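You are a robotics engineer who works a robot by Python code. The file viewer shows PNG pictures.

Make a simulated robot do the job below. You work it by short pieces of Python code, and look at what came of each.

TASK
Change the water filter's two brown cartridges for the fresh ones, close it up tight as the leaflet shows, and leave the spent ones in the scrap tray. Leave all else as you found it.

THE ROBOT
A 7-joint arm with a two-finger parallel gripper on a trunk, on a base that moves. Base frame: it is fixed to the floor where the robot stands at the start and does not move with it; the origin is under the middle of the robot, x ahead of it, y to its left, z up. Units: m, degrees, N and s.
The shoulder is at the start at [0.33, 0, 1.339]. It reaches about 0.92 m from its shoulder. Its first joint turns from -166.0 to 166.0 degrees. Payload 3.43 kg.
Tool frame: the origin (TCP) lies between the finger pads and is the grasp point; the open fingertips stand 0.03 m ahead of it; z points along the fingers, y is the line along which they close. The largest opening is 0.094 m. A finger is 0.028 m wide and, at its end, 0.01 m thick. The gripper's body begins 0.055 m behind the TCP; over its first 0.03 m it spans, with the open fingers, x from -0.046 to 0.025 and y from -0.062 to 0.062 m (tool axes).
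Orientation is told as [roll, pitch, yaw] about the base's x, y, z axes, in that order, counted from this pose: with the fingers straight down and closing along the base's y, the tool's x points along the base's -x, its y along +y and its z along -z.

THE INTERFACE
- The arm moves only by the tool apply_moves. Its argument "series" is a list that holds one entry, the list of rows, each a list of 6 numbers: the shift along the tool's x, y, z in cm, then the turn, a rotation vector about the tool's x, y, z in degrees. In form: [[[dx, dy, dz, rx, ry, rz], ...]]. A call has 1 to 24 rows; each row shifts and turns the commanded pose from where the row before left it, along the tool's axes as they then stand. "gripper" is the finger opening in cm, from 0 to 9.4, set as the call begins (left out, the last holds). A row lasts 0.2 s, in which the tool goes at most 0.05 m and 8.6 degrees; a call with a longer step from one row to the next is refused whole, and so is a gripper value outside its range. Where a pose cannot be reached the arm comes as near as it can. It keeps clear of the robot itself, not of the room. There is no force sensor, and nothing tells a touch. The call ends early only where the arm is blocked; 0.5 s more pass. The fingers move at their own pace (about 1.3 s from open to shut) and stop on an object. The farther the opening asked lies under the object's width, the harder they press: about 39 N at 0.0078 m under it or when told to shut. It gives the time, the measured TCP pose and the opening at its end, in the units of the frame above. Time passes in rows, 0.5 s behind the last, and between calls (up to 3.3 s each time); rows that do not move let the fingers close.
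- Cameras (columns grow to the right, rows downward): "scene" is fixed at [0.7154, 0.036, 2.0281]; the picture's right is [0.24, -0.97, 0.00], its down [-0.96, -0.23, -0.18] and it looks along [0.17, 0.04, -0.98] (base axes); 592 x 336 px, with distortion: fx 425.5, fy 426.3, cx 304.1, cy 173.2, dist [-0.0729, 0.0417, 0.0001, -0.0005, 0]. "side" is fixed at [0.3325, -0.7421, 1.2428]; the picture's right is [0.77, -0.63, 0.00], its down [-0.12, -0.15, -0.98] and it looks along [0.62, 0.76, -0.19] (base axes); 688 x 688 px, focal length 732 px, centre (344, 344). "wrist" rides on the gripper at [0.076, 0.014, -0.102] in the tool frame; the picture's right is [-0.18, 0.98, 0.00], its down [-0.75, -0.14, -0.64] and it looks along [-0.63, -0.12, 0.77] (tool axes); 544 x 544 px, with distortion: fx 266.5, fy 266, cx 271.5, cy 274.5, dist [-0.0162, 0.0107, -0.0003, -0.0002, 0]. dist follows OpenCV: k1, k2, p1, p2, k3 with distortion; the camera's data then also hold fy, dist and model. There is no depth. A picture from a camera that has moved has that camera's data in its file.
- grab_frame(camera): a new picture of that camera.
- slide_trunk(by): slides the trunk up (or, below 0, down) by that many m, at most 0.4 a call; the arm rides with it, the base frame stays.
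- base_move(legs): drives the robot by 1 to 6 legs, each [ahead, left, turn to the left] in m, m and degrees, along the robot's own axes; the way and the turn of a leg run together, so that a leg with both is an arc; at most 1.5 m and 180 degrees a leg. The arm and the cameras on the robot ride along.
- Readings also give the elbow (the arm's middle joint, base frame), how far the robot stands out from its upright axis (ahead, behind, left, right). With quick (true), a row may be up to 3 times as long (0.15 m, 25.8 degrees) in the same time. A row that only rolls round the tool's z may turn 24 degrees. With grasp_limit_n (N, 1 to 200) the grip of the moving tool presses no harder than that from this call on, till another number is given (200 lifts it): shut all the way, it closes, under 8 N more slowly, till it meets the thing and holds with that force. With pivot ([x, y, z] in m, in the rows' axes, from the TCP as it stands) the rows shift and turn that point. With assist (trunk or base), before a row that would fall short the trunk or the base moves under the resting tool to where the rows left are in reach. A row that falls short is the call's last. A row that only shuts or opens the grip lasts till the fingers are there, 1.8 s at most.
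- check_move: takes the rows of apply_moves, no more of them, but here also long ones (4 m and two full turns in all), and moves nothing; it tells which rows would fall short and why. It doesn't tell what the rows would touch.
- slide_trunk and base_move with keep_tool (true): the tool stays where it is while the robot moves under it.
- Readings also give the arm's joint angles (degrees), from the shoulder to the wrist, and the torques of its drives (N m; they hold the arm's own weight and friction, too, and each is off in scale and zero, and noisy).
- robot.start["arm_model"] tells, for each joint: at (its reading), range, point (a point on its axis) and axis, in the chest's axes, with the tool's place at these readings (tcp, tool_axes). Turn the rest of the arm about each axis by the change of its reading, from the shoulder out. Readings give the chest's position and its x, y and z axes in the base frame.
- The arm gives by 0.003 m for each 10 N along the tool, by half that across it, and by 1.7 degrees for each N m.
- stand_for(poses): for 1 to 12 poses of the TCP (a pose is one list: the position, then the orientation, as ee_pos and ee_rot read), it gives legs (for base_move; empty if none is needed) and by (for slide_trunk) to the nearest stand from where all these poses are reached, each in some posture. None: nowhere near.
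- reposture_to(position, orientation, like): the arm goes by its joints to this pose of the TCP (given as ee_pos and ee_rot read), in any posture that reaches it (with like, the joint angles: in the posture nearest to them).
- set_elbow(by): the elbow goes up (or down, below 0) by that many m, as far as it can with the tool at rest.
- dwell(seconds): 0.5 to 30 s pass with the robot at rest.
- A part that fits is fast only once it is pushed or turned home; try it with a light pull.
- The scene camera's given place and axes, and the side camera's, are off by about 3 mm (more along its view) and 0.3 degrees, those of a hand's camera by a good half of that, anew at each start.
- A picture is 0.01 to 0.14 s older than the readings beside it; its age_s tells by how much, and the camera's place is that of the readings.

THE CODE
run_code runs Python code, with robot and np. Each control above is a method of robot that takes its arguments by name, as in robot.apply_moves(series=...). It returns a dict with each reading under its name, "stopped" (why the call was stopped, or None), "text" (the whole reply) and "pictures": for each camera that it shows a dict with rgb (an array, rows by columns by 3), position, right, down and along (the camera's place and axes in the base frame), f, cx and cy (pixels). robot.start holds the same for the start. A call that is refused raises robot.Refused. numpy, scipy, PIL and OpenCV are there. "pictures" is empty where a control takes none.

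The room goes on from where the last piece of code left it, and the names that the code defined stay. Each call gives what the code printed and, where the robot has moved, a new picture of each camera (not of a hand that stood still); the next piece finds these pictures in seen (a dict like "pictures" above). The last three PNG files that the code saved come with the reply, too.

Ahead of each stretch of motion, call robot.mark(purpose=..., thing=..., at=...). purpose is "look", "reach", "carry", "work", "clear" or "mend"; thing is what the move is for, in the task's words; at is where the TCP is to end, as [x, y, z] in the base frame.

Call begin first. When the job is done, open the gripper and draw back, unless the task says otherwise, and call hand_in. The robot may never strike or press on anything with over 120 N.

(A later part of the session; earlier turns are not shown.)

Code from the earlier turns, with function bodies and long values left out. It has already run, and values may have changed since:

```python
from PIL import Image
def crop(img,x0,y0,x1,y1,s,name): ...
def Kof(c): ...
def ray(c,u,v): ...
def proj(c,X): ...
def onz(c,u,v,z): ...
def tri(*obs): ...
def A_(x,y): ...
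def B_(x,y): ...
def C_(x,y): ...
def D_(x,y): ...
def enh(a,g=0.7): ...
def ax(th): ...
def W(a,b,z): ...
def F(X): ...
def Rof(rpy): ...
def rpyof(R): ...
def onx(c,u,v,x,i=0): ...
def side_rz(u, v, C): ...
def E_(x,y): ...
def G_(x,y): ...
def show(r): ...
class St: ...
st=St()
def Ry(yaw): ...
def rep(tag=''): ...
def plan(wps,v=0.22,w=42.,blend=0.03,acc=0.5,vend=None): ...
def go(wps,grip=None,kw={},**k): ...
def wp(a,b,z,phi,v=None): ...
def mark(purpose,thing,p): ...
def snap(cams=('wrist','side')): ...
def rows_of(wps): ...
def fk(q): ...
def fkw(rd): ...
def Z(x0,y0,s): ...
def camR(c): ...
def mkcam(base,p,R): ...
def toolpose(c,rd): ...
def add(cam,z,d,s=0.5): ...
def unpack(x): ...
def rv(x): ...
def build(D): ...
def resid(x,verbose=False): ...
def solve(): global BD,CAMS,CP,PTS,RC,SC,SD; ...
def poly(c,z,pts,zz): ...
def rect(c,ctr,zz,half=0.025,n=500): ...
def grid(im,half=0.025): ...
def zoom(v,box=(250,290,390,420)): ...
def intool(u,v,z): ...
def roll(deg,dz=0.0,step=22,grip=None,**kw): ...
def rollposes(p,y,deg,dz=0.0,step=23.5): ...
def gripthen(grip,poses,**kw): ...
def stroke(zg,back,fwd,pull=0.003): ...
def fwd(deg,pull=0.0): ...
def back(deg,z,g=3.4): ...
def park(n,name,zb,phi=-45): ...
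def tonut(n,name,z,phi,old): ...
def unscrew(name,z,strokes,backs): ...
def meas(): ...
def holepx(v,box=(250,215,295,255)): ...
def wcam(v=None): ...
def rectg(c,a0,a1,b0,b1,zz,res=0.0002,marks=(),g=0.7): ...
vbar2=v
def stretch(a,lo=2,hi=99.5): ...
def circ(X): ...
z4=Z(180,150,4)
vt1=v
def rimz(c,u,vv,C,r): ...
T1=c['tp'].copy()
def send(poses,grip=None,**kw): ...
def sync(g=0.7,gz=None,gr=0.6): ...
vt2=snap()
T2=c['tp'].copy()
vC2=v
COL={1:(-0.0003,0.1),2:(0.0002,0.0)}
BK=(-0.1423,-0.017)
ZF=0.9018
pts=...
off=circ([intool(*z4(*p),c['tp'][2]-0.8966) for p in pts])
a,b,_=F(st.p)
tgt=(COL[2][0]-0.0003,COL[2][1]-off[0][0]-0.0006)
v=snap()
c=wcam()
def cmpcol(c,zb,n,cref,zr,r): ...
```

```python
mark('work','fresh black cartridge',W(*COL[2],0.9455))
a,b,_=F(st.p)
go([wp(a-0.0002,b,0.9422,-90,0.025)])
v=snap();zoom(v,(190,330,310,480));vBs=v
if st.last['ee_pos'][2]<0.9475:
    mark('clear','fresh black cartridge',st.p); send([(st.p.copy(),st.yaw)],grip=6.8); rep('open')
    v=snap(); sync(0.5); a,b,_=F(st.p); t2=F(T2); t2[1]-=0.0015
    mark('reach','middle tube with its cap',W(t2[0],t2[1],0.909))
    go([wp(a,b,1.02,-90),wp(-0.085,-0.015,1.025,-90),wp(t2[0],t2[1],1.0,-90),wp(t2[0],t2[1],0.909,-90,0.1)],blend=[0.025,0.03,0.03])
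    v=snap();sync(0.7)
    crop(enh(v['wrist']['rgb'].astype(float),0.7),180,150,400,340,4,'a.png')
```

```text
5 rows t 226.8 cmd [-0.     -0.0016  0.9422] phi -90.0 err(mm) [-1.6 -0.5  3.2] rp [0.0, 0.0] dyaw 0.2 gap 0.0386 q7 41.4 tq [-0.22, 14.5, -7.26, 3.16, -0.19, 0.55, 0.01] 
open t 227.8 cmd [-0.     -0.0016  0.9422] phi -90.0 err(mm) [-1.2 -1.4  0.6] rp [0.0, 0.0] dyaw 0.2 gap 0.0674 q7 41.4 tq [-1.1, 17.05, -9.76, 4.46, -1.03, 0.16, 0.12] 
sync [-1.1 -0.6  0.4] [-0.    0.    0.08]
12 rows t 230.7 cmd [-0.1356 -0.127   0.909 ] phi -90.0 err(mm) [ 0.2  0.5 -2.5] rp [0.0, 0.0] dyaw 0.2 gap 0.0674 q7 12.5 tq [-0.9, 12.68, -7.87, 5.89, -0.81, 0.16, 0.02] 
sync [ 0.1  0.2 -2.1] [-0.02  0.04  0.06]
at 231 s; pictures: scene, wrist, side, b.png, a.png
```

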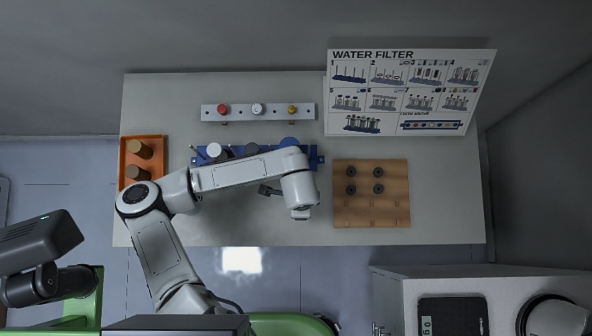

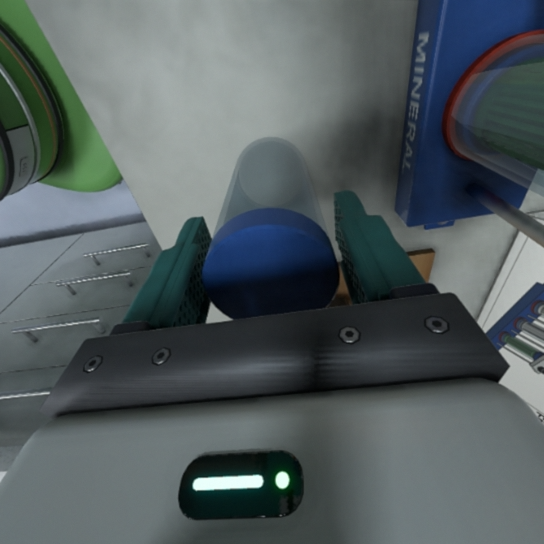

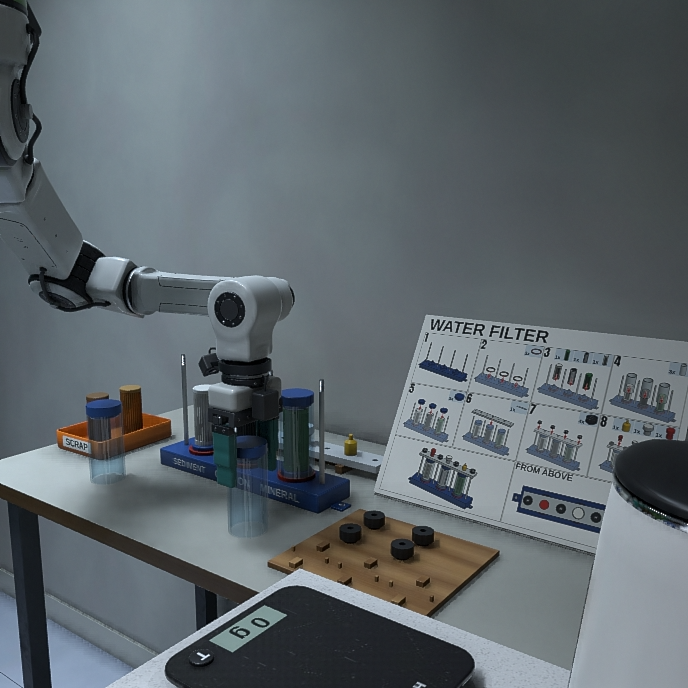

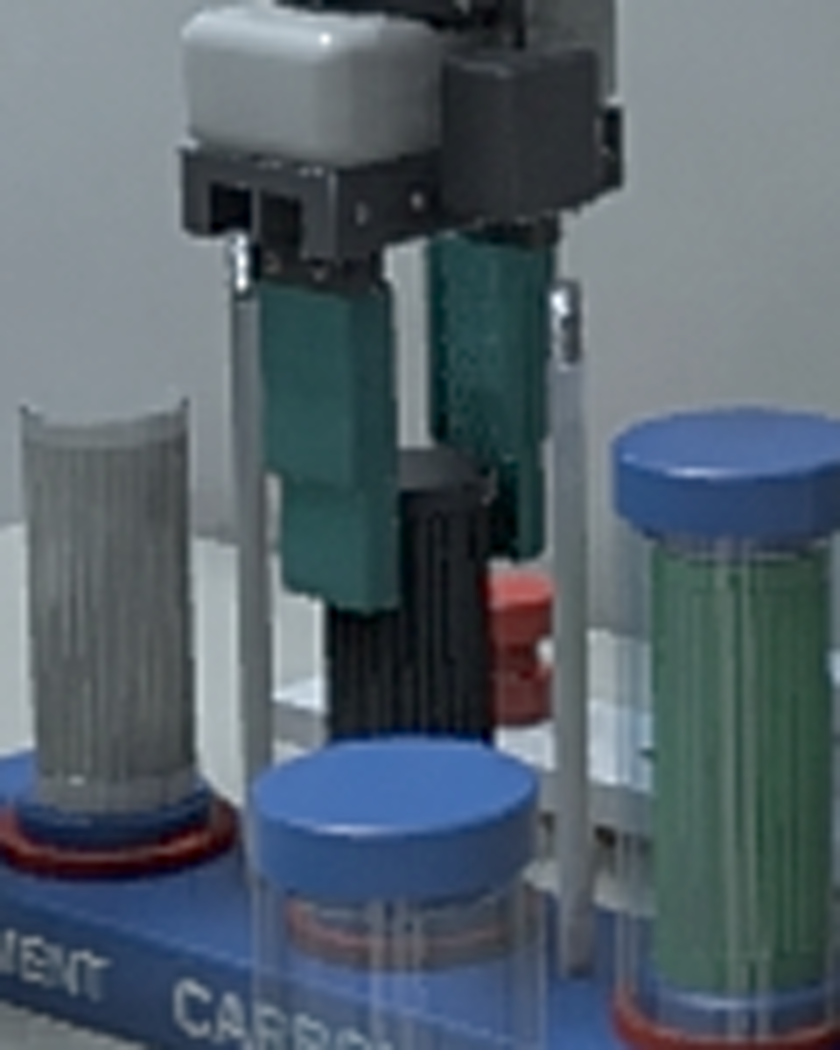

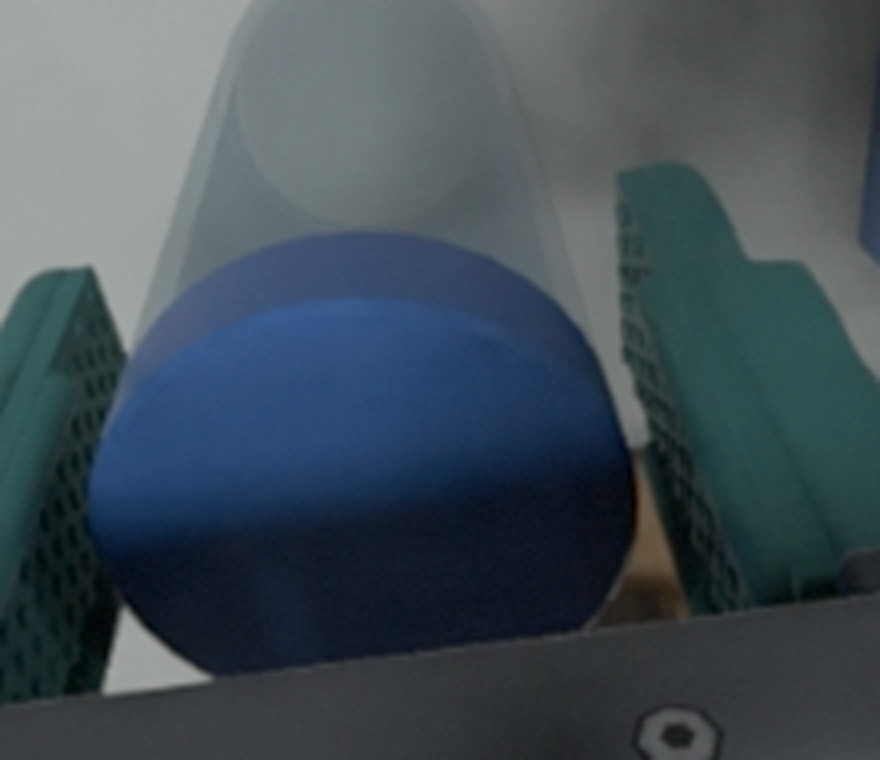

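```python
c=wcam()
pts=[(89,505),(112,590),(190,660),(590,628),(625,570),(637,505),(598,400),(505,330),(360,298),(225,330),(120,420)]
off=circ([intool(*z4(*p),c['tp'][2]-0.9265) for p in pts]);print('tool',off,F(c['tp']))
a,b,_=F(st.p)
send([wp(a,b,0.9095,-90)],grip=0)
if st.last['finger_gap']>0.058: send([(st.p.copy(),st.yaw)],grip=0)
rep('closed')
tgt=(COL[2][0]-0.0003,COL[2][1]-off[0][0])
mark('carry','middle tube with its cap',W(*tgt,0.9455))
go([wp(a,b,1.03,-90,0.15),wp(-0.085,-0.008,1.085,-90),wp(*tgt,1.085,-90,0.12),wp(*tgt,1.04,-90,0.06),wp(*tgt,0.962,-90,0.08)],v=0.18,blend=[0.04,0.035,0.016,0.005],acc=0.35)
v=snap();sync(0.7);zoom(v,(190,330,310,480))
c=wcam();print(F(c['tp']),rpyof(c['tR']))
cmpcol(c,c['tp'][2]-0.109,2,wcam(vt2),0.8365,0.028)
```

```text
tool (array([-0.0003, -0.0001]), np.float64(0.028), np.float64(0.00027)) [-0.1355 -0.1268  0.9069]
closed t 231.8 cmd [-0.1355 -0.1268  0.9095] phi -90.0 err(mm) [ 0.  -0.  -0.9] rp [0.0, 0.0] dyaw 0.2 gap 0.0562 q7 12.4 tq [-0.44, 12.53, -8.29, 5.75, -0.99, 0.2, 0.0] 
21 rows t 236.4 cmd [-0.0001  0.0003  0.962 ] phi -90.0 err(mm) [-0.8 -1.2 -0.4] rp [0.0, 0.0] dyaw 0.2 gap 0.0562 q7 41.1 tq [-0.95, 17.17, -9.77, 4.19, -1.01, 0.22, 0.08] 
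sync [-0.1 -0.4  0. ] [-0.04  0.03  0.11]
[-0.0002 -0.0001  0.962 ] [ -0.0357  -0.0297 -75.6409]
at 236 s; pictures: scene, wrist, side, b.png, a.png
```

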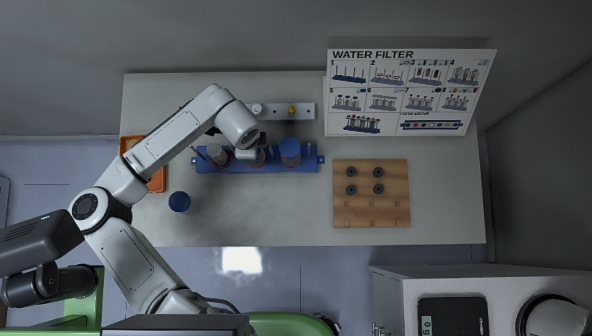

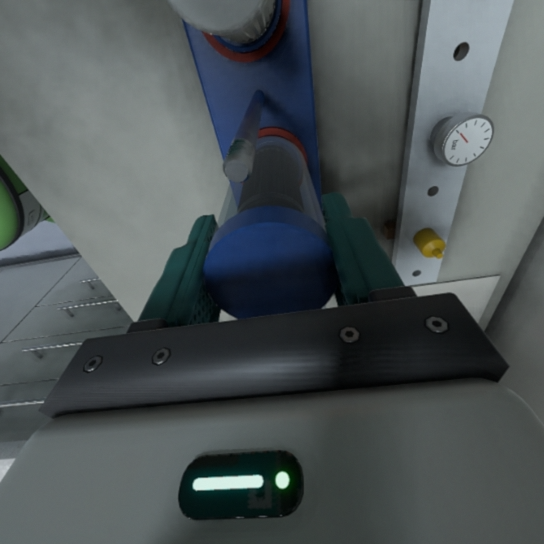

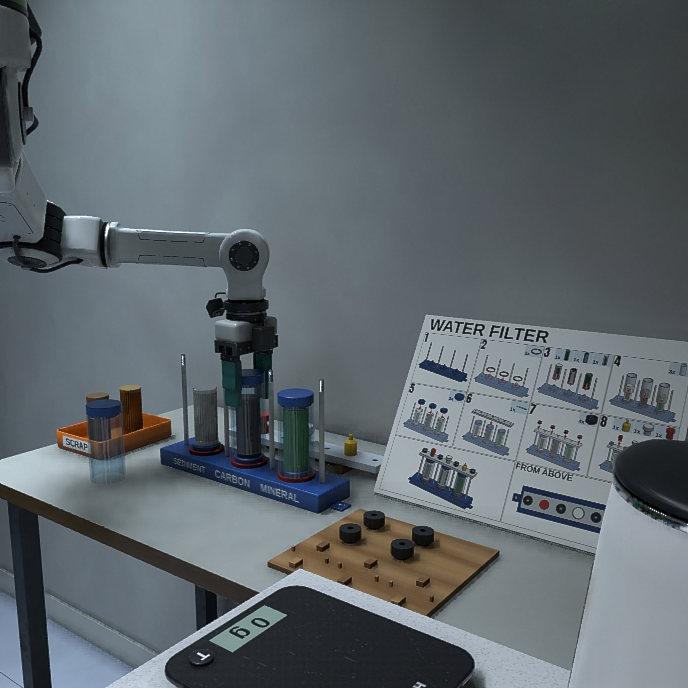

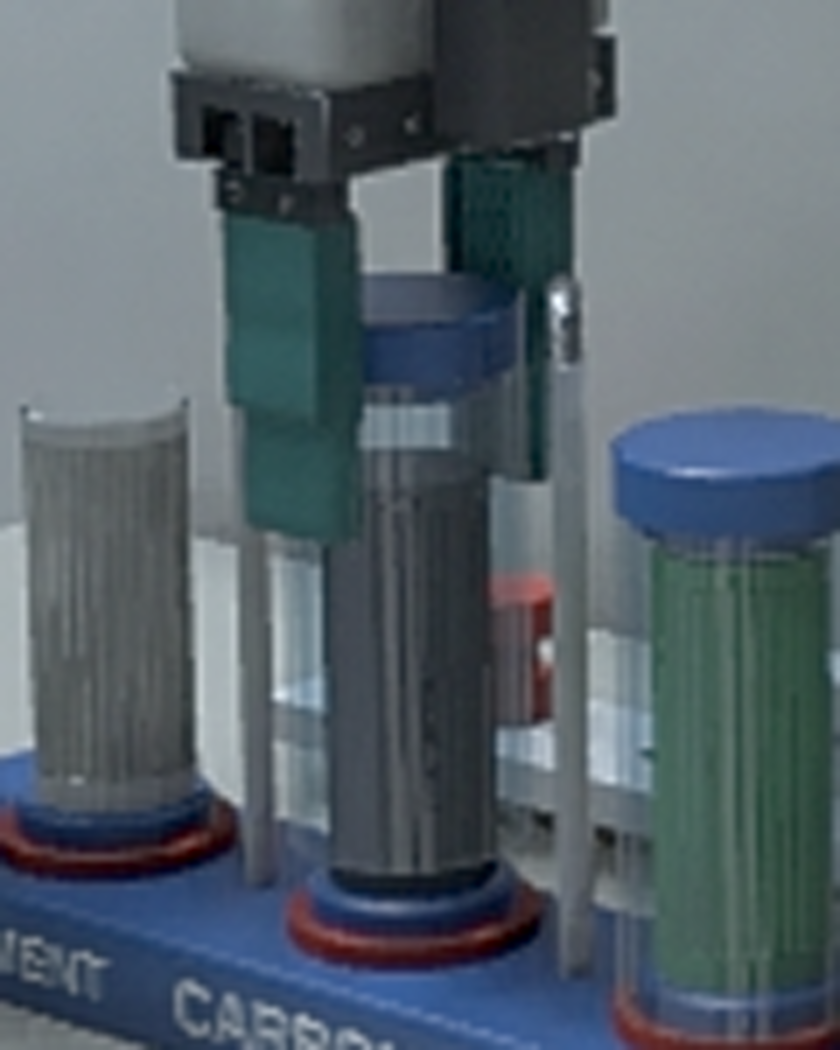

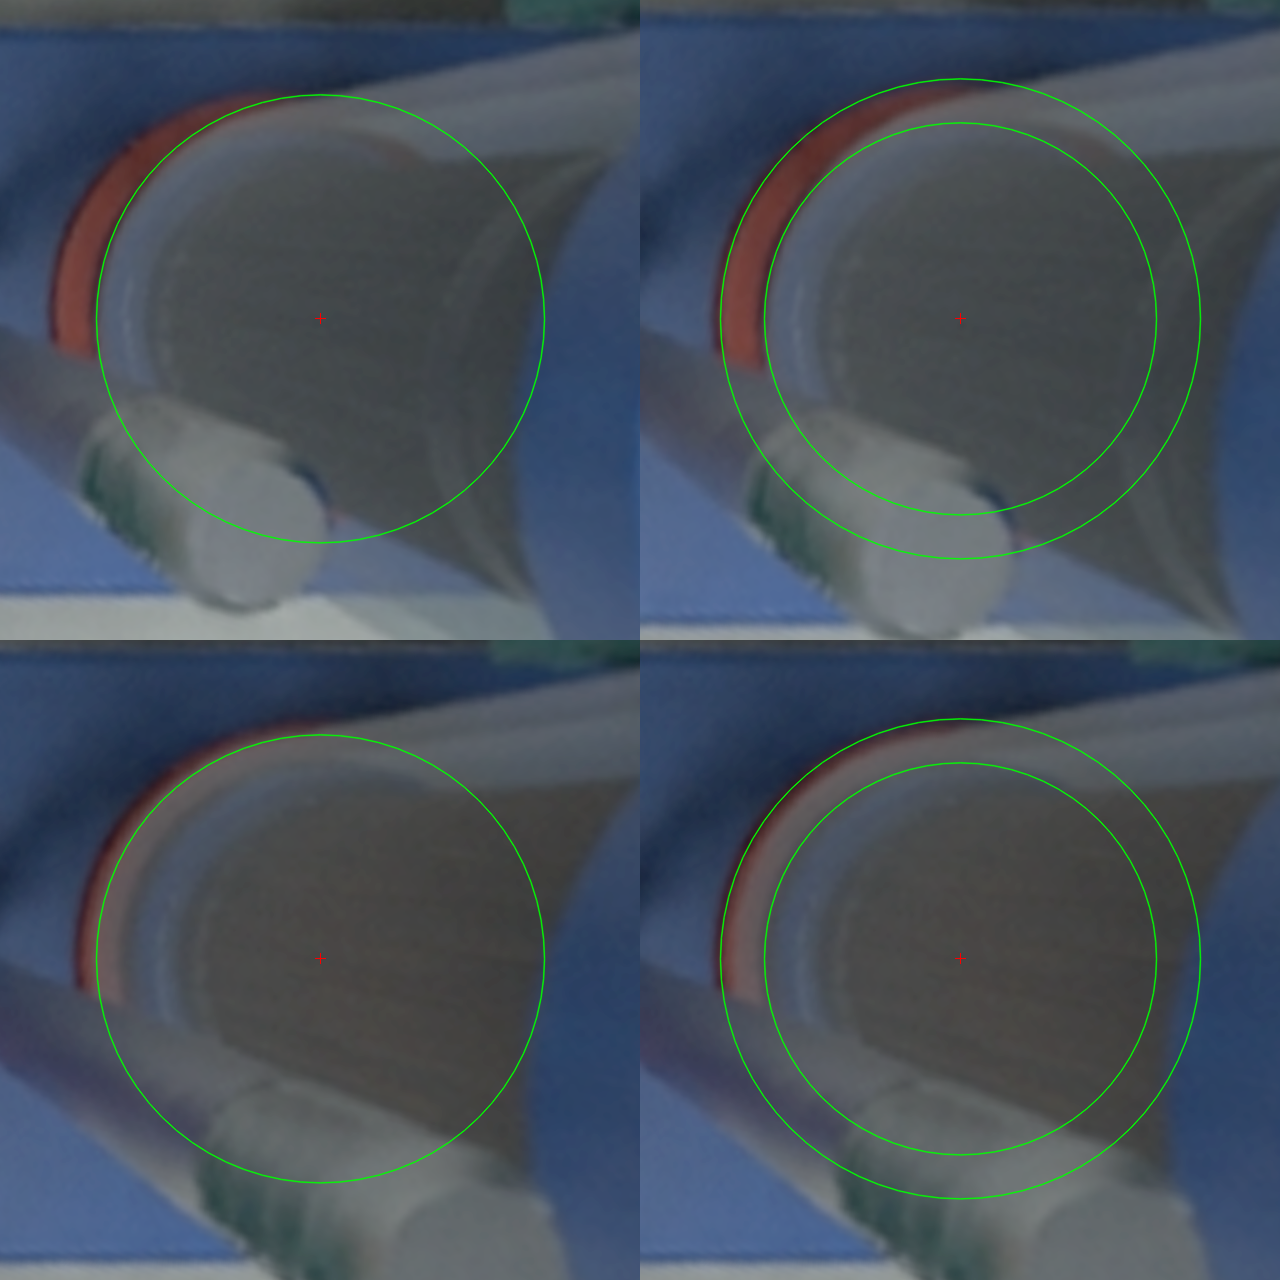

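```python
mark('work','middle tube with its cap',W(*COL[2],0.945))
a,b,_=F(st.p)
go([wp(a,b+0.0005,0.942,-90,0.025)])
v=snap();zoom(v,(190,330,310,480));vt2s=v
if st.last['ee_pos'][2]<0.9468:
    mark('clear','middle tube with its cap',st.p); send([(st.p.copy(),st.yaw)],grip=6.8); rep('open')
    v=snap(); sync(0.5); a,b,_=F(st.p); t1=F(T1); t1[1]-=0.001
    mark('reach','left tube with its cap',W(t1[0],t1[1],0.909))
    go([wp(a,b,1.045,-90),wp(-0.085,0.03,1.045,-90),wp(t1[0],t1[1],1.0,-90),wp(t1[0],t1[1],0.909,-90,0.1)],blend=[0.025,0.04,0.03])
    v=snap();sync(0.7)
    crop(enh(v['wrist']['rgb'].astype(float),0.7),180,150,400,340,4,'a.png')
    crop(enh(v['side']['rgb'].astype(float),0.7),180,365,330,490,8,'c.png')
```

```text
5 rows t 237.7 cmd [-0.0002  0.0005  0.942 ] phi -90.0 err(mm) [ 0.8 -2.1  2. ] rp [0.1, -0.1] dyaw 0.2 gap 0.0562 q7 41.8 tq [-0.57, 14.48, -7.56, 2.95, -0.79, 0.03, 0.15] 
open t 238.5 cmd [-0.0002  0.0005  0.942 ] phi -90.0 err(mm) [-0.9 -0.9 -0.5] rp [0.0, 0.0] dyaw -0.3 gap 0.0679 q7 42.2 tq [-1.09, 16.49, -9.46, 4.55, -1.03, 0.26, 0.14] 
sync [-0.3 -0.5  0.3] [-0.04  0.01 -0.39]
14 rows t 241.7 cmd [-0.1342  0.1907  0.909 ] phi -90.0 err(mm) [-0.7  0.3  1.8] rp [0.1, 0.1] dyaw 0.1 gap 0.0679 q7 66.5 tq [-1.02, 14.74, -8.55, 4.7, -0.95, 0.19, 0.07] 
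sync [0.2 0.2 1.8] [ 0.07 -0.07  0.07]
at 242 s; pictures: scene, wrist, side, b.png, a.png, c.png
```

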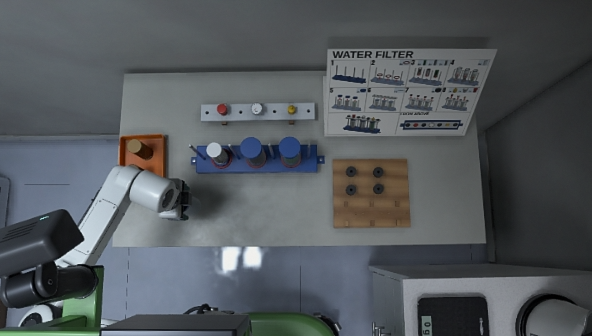

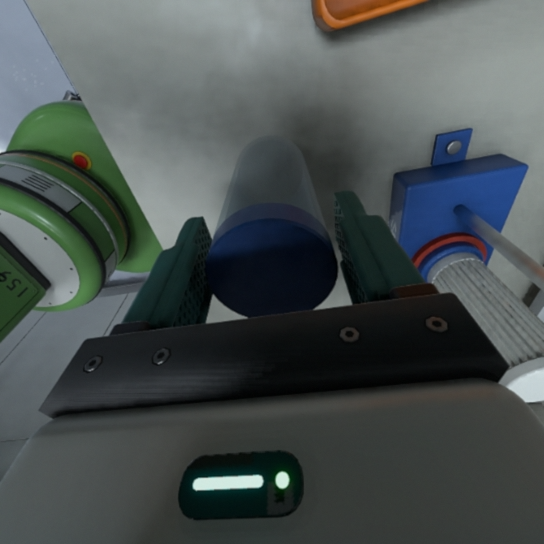

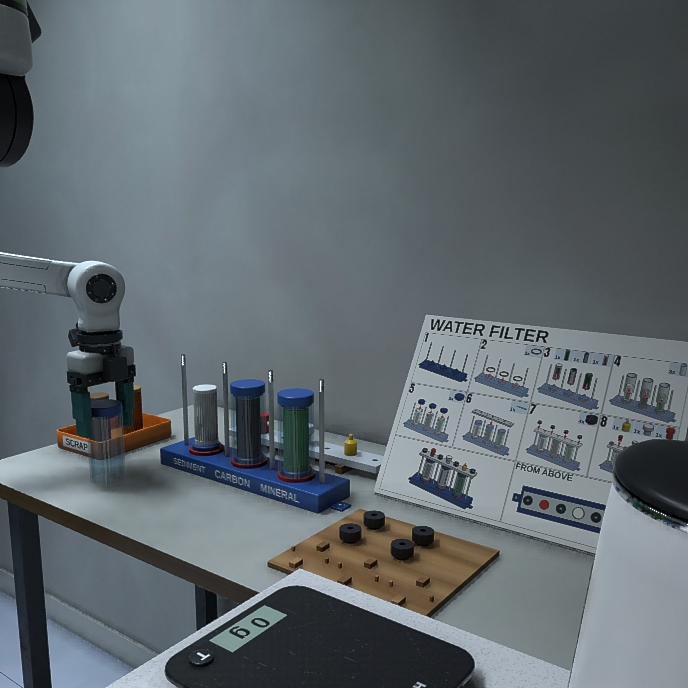

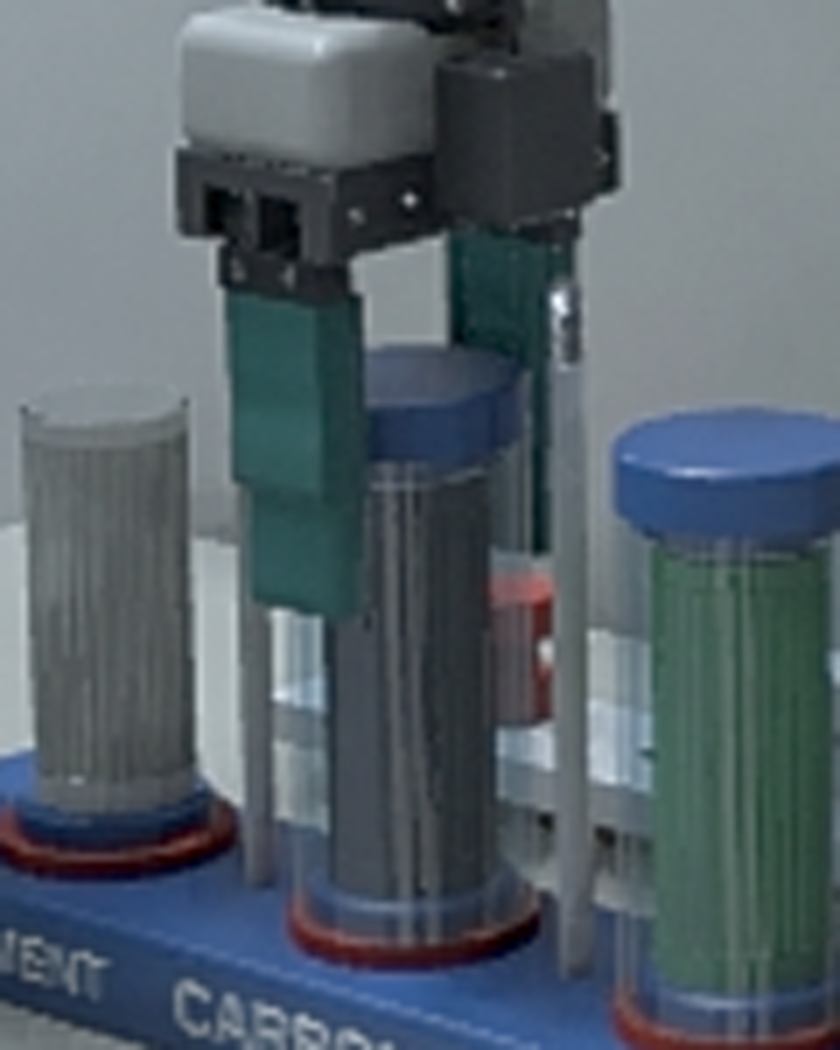

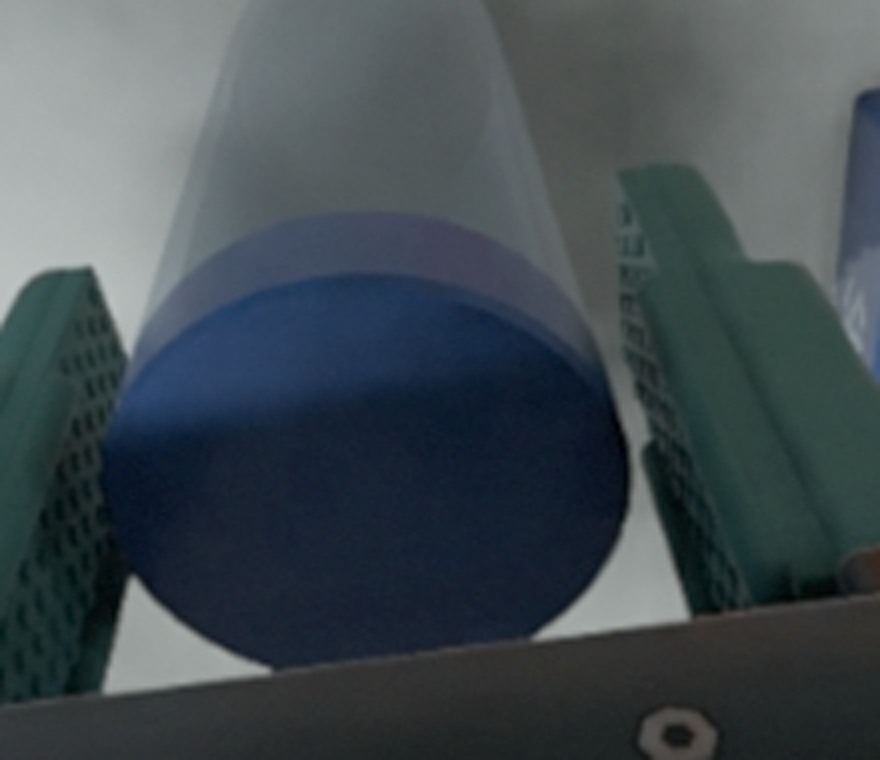

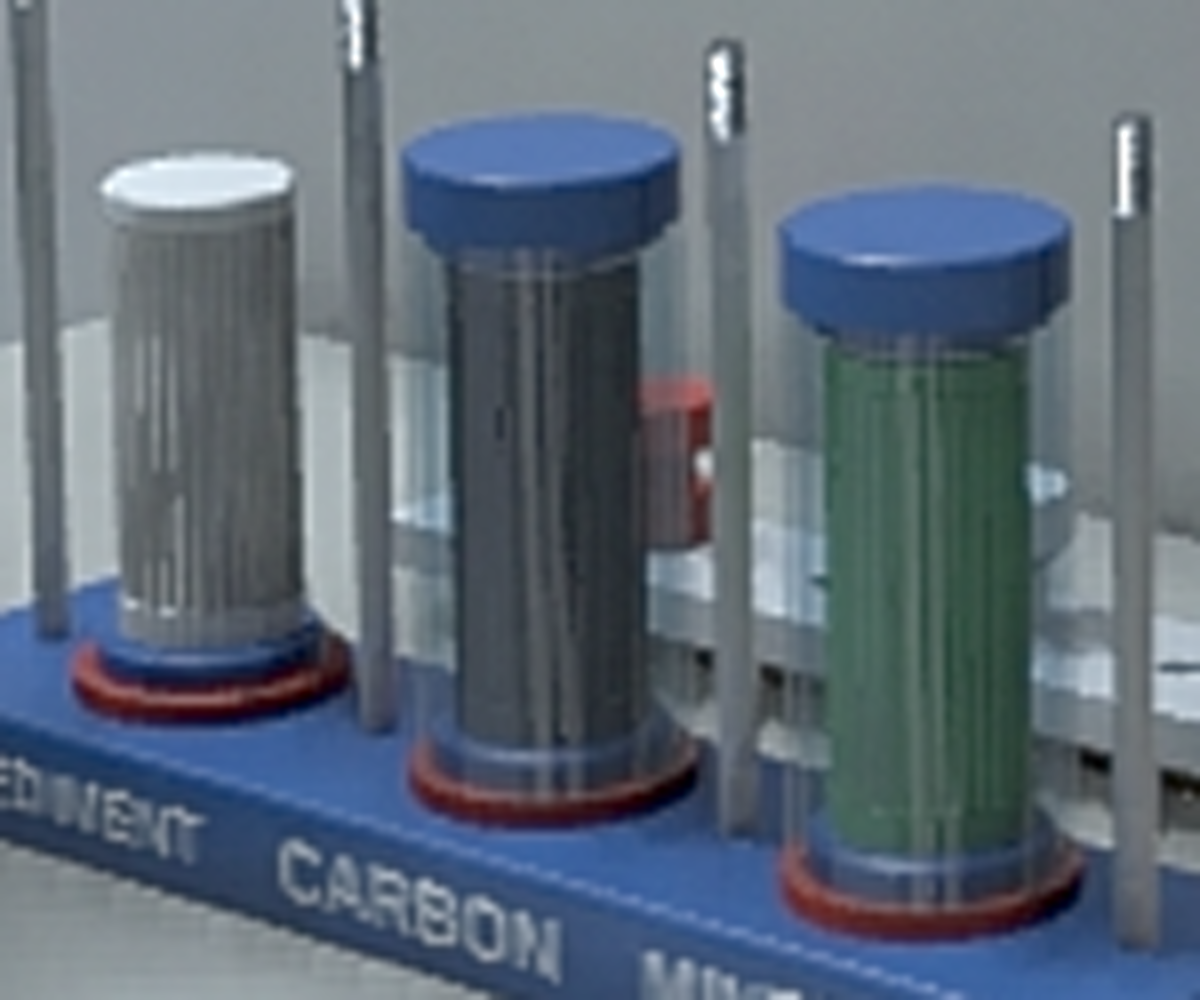

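```python
c=wcam()
pts=[(104,475),(128,570),(200,637),(560,618),(612,545),(629,475),(590,375),(500,303),(360,272),(230,303),(135,388)]
off=circ([intool(*z4(*p),c['tp'][2]-0.9265) for p in pts]);print('tool',off,F(c['tp']))
a,b,_=F(st.p)
send([(st.p.copy(),st.yaw)],grip=0)
if st.last['finger_gap']>0.058: send([(st.p.copy(),st.yaw)],grip=0)
rep('closed'); zg=c['tp'][2]
tgt=(COL[1][0]-0.0003,COL[1][1]-off[0][0]+0.0005)
mark('carry','left tube with its cap',W(*tgt,0.946))
go([wp(a,b,1.03,-90,0.15),wp(-0.085,0.108,1.085,-90),wp(*tgt,1.085,-90,0.12),wp(*tgt,1.04,-90,0.06),wp(*tgt,0.963,-90,0.08)],v=0.18,blend=[0.04,0.035,0.016,0.005],acc=0.35)
v=snap();sync(0.7);zoom(v,(150,330,270,480))
c=wcam();print(F(c['tp']),rpyof(c['tR']))
cmpcol(c,c['tp'][2]-(zg-0.8005),1,wcam(vt1),0.8445,0.028)
```

```text
tool (array([0.0004, 0.    ]), np.float64(0.0276), np.float64(0.00024)) [-0.134   0.1909  0.9108]
closed t 242.9 cmd [-0.1341  0.1909  0.9103] phi -90.0 err(mm) [-1.2 -0.3  0.5] rp [0.0, 0.0] dyaw 0.0 gap 0.0558 q7 66.4 tq [-0.92, 14.71, -8.6, 4.33, -0.89, 0.14, 0.13] 
20 rows t 247.3 cmd [-0.0006  0.1001  0.963 ] phi -90.0 err(mm) [ 1.2 -1.1 -0.8] rp [0.0, 0.0] dyaw 0.1 gap 0.0558 q7 54.6 tq [-0.49, 17.76, -10.7, 3.76, -0.98, 0.21, 0.09] 
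sync [-0.4 -0.5 -0.3] [-0.03  0.01  0.03]
[-0.001   0.0996  0.9627] [ -0.0166  -0.0318 -75.7167]
at 247 s; pictures: scene, wrist, side, b.png, a.png
```

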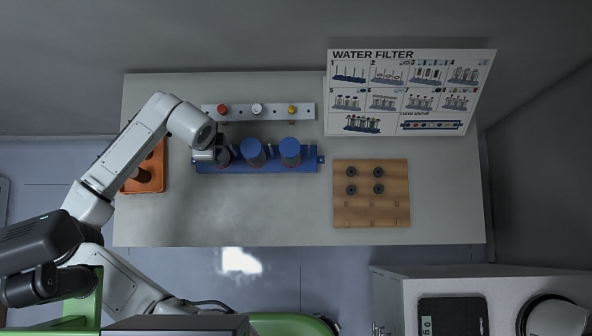

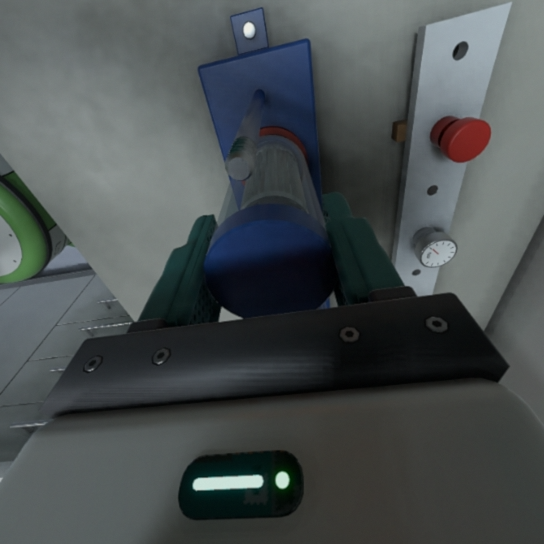

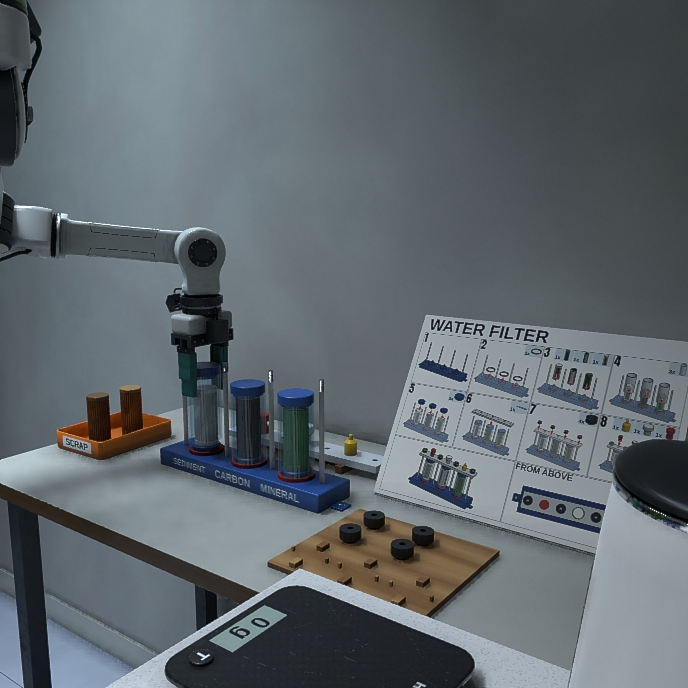

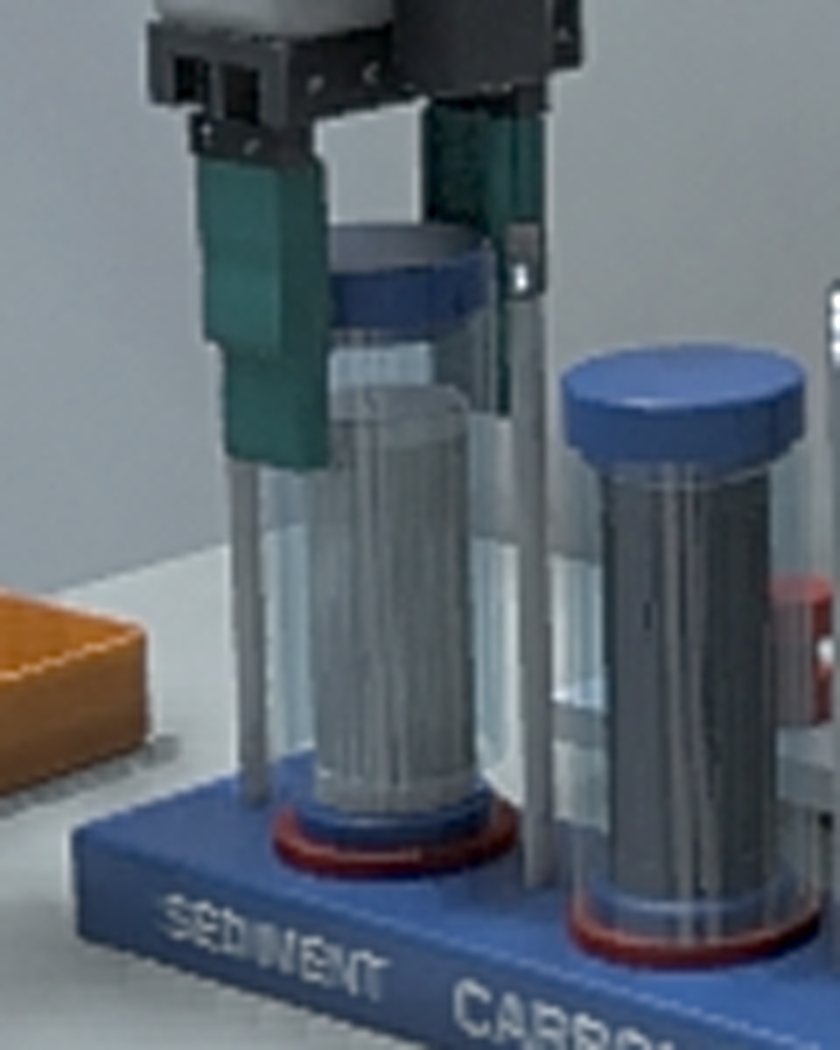

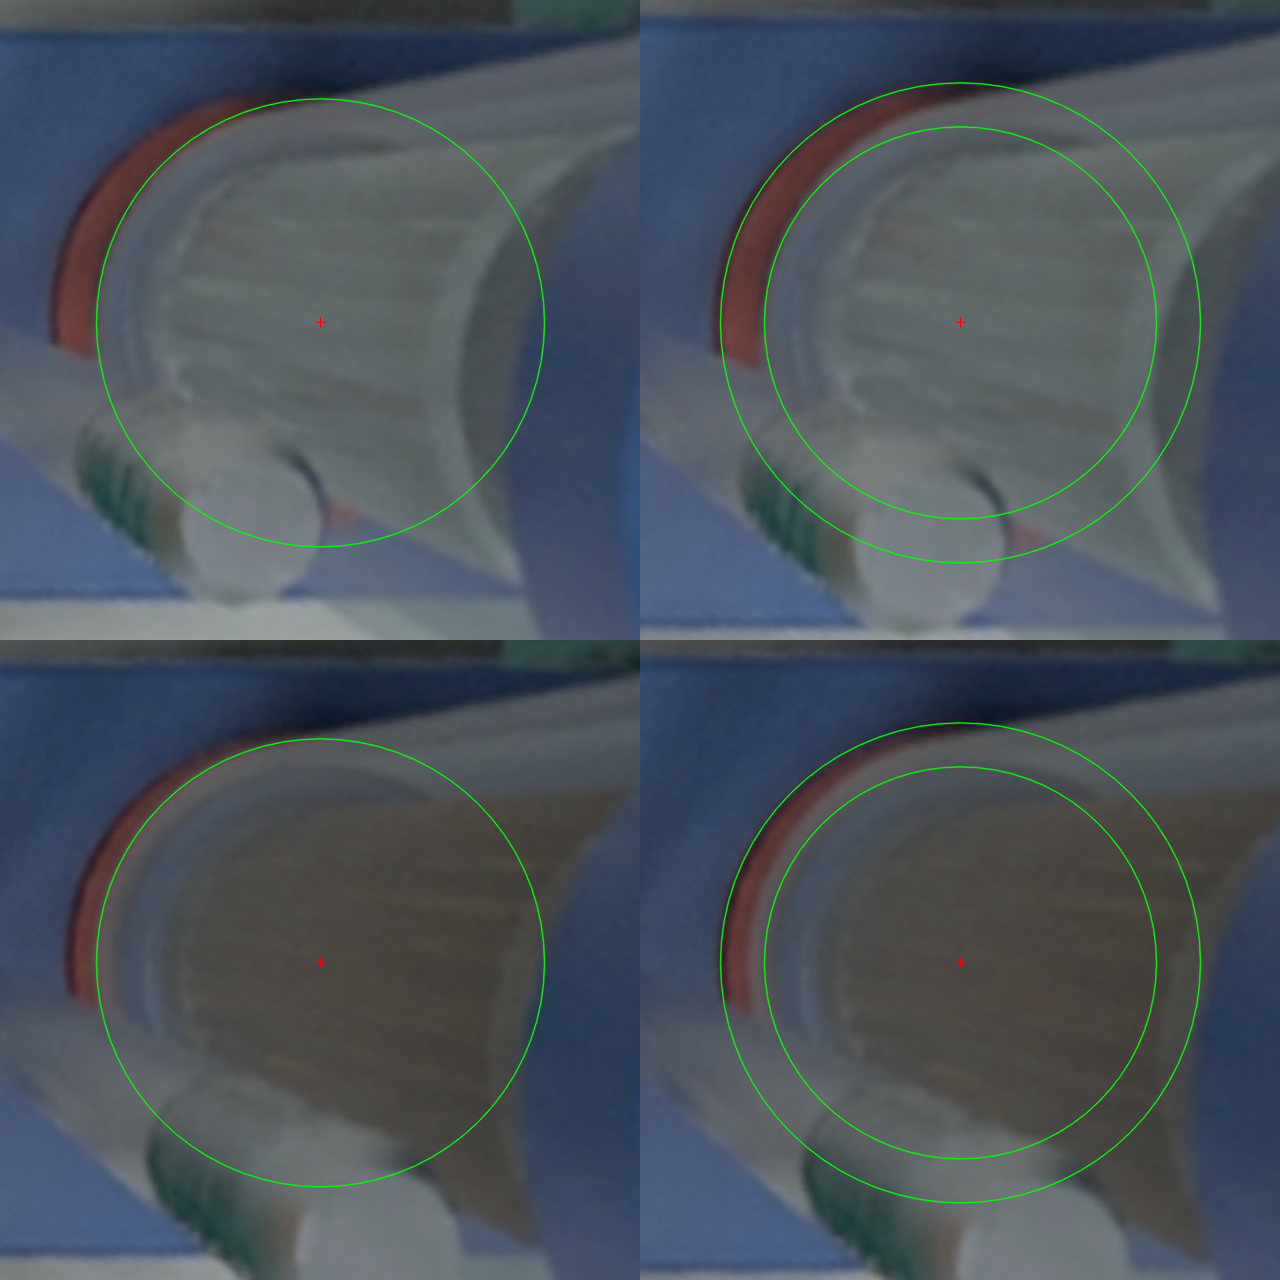

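```python
mark('work','left tube with its cap',W(*COL[1],0.9465))
a,b,_=F(st.p)
go([wp(a,b+0.0005,0.9435,-90,0.025)])
v=snap();zoom(v,(150,330,270,480));vt1s=v
cb=wcam(vbar2);print(F(cb['tp']),rpyof(cb['tR']))
if st.last['ee_pos'][2]<0.9485:
    mark('clear','left tube with its cap',st.p); send([(st.p.copy(),st.yaw)],grip=6.6); rep('open')
    v=snap(); sync(0.5); a,b,_=F(st.p); tb=F(cb['tp'])
    mark('reach','top bar',W(tb[0],tb[1],0.8465))
    go([wp(a,b,1.05,-90),wp(0.085,0.075,1.05,-90),wp(tb[0],tb[1],1.0,-90),wp(tb[0],tb[1],0.88,-90,0.18),wp(tb[0],tb[1],0.8465,-90,0.08)],blend=[0.025,0.04,0.03,0.005])
    v=snap();sync(0.7); print(st.last['elbow'])
    crop(enh(v['wrist']['rgb'].astype(float),0.7),180,100,400,340,4,'a.png')
    crop(enh(v['side']['rgb'].astype(float),0.7),180,365,330,490,8,'c.png')
```

```text
4 rows t 248.2 cmd [-0.0008  0.1003  0.9435] phi -90.0 err(mm) [ 0.6 -0.1  2.3] rp [0.1, 0.0] dyaw 0.1 gap 0.0558 q7 55.3 tq [-0.83, 15.07, -7.02, 3.58, -0.61, 0.2, 0.02] 
[ 0.1416 -0.0009  0.847 ] [ -0.0887  -0.2457 -75.6355]
open t 249.0 cmd [-0.0008  0.1003  0.9435] phi -90.0 err(mm) [-0.9  1.1  0.2] rp [0.1, 0.0] dyaw 0.1 gap 0.0661 q7 55.3 tq [-0.29, 16.43, -9.98, 3.47, -0.9, 0.19, 0.08] 
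sync [-0.8  1.2  0.6] [-0.02 -0.11  0.09]
14 rows t 252.2 cmd [ 0.1416 -0.0009  0.8465] phi -90.0 err(mm) [-1.1  1.   0.3] rp [0.1, 0.0] dyaw 0.1 gap 0.0661 q7 64.5 tq [-0.71, 21.5, -8.39, 3.56, -0.89, 0.22, 0.06] 
sync [-0.8  1.5  0.3] [-0.08 -0.15  0.06]
[0.7739, 0.3521, 1.1677]
at 252 s; pictures: scene, wrist, side, b.png, a.png, c.png
```

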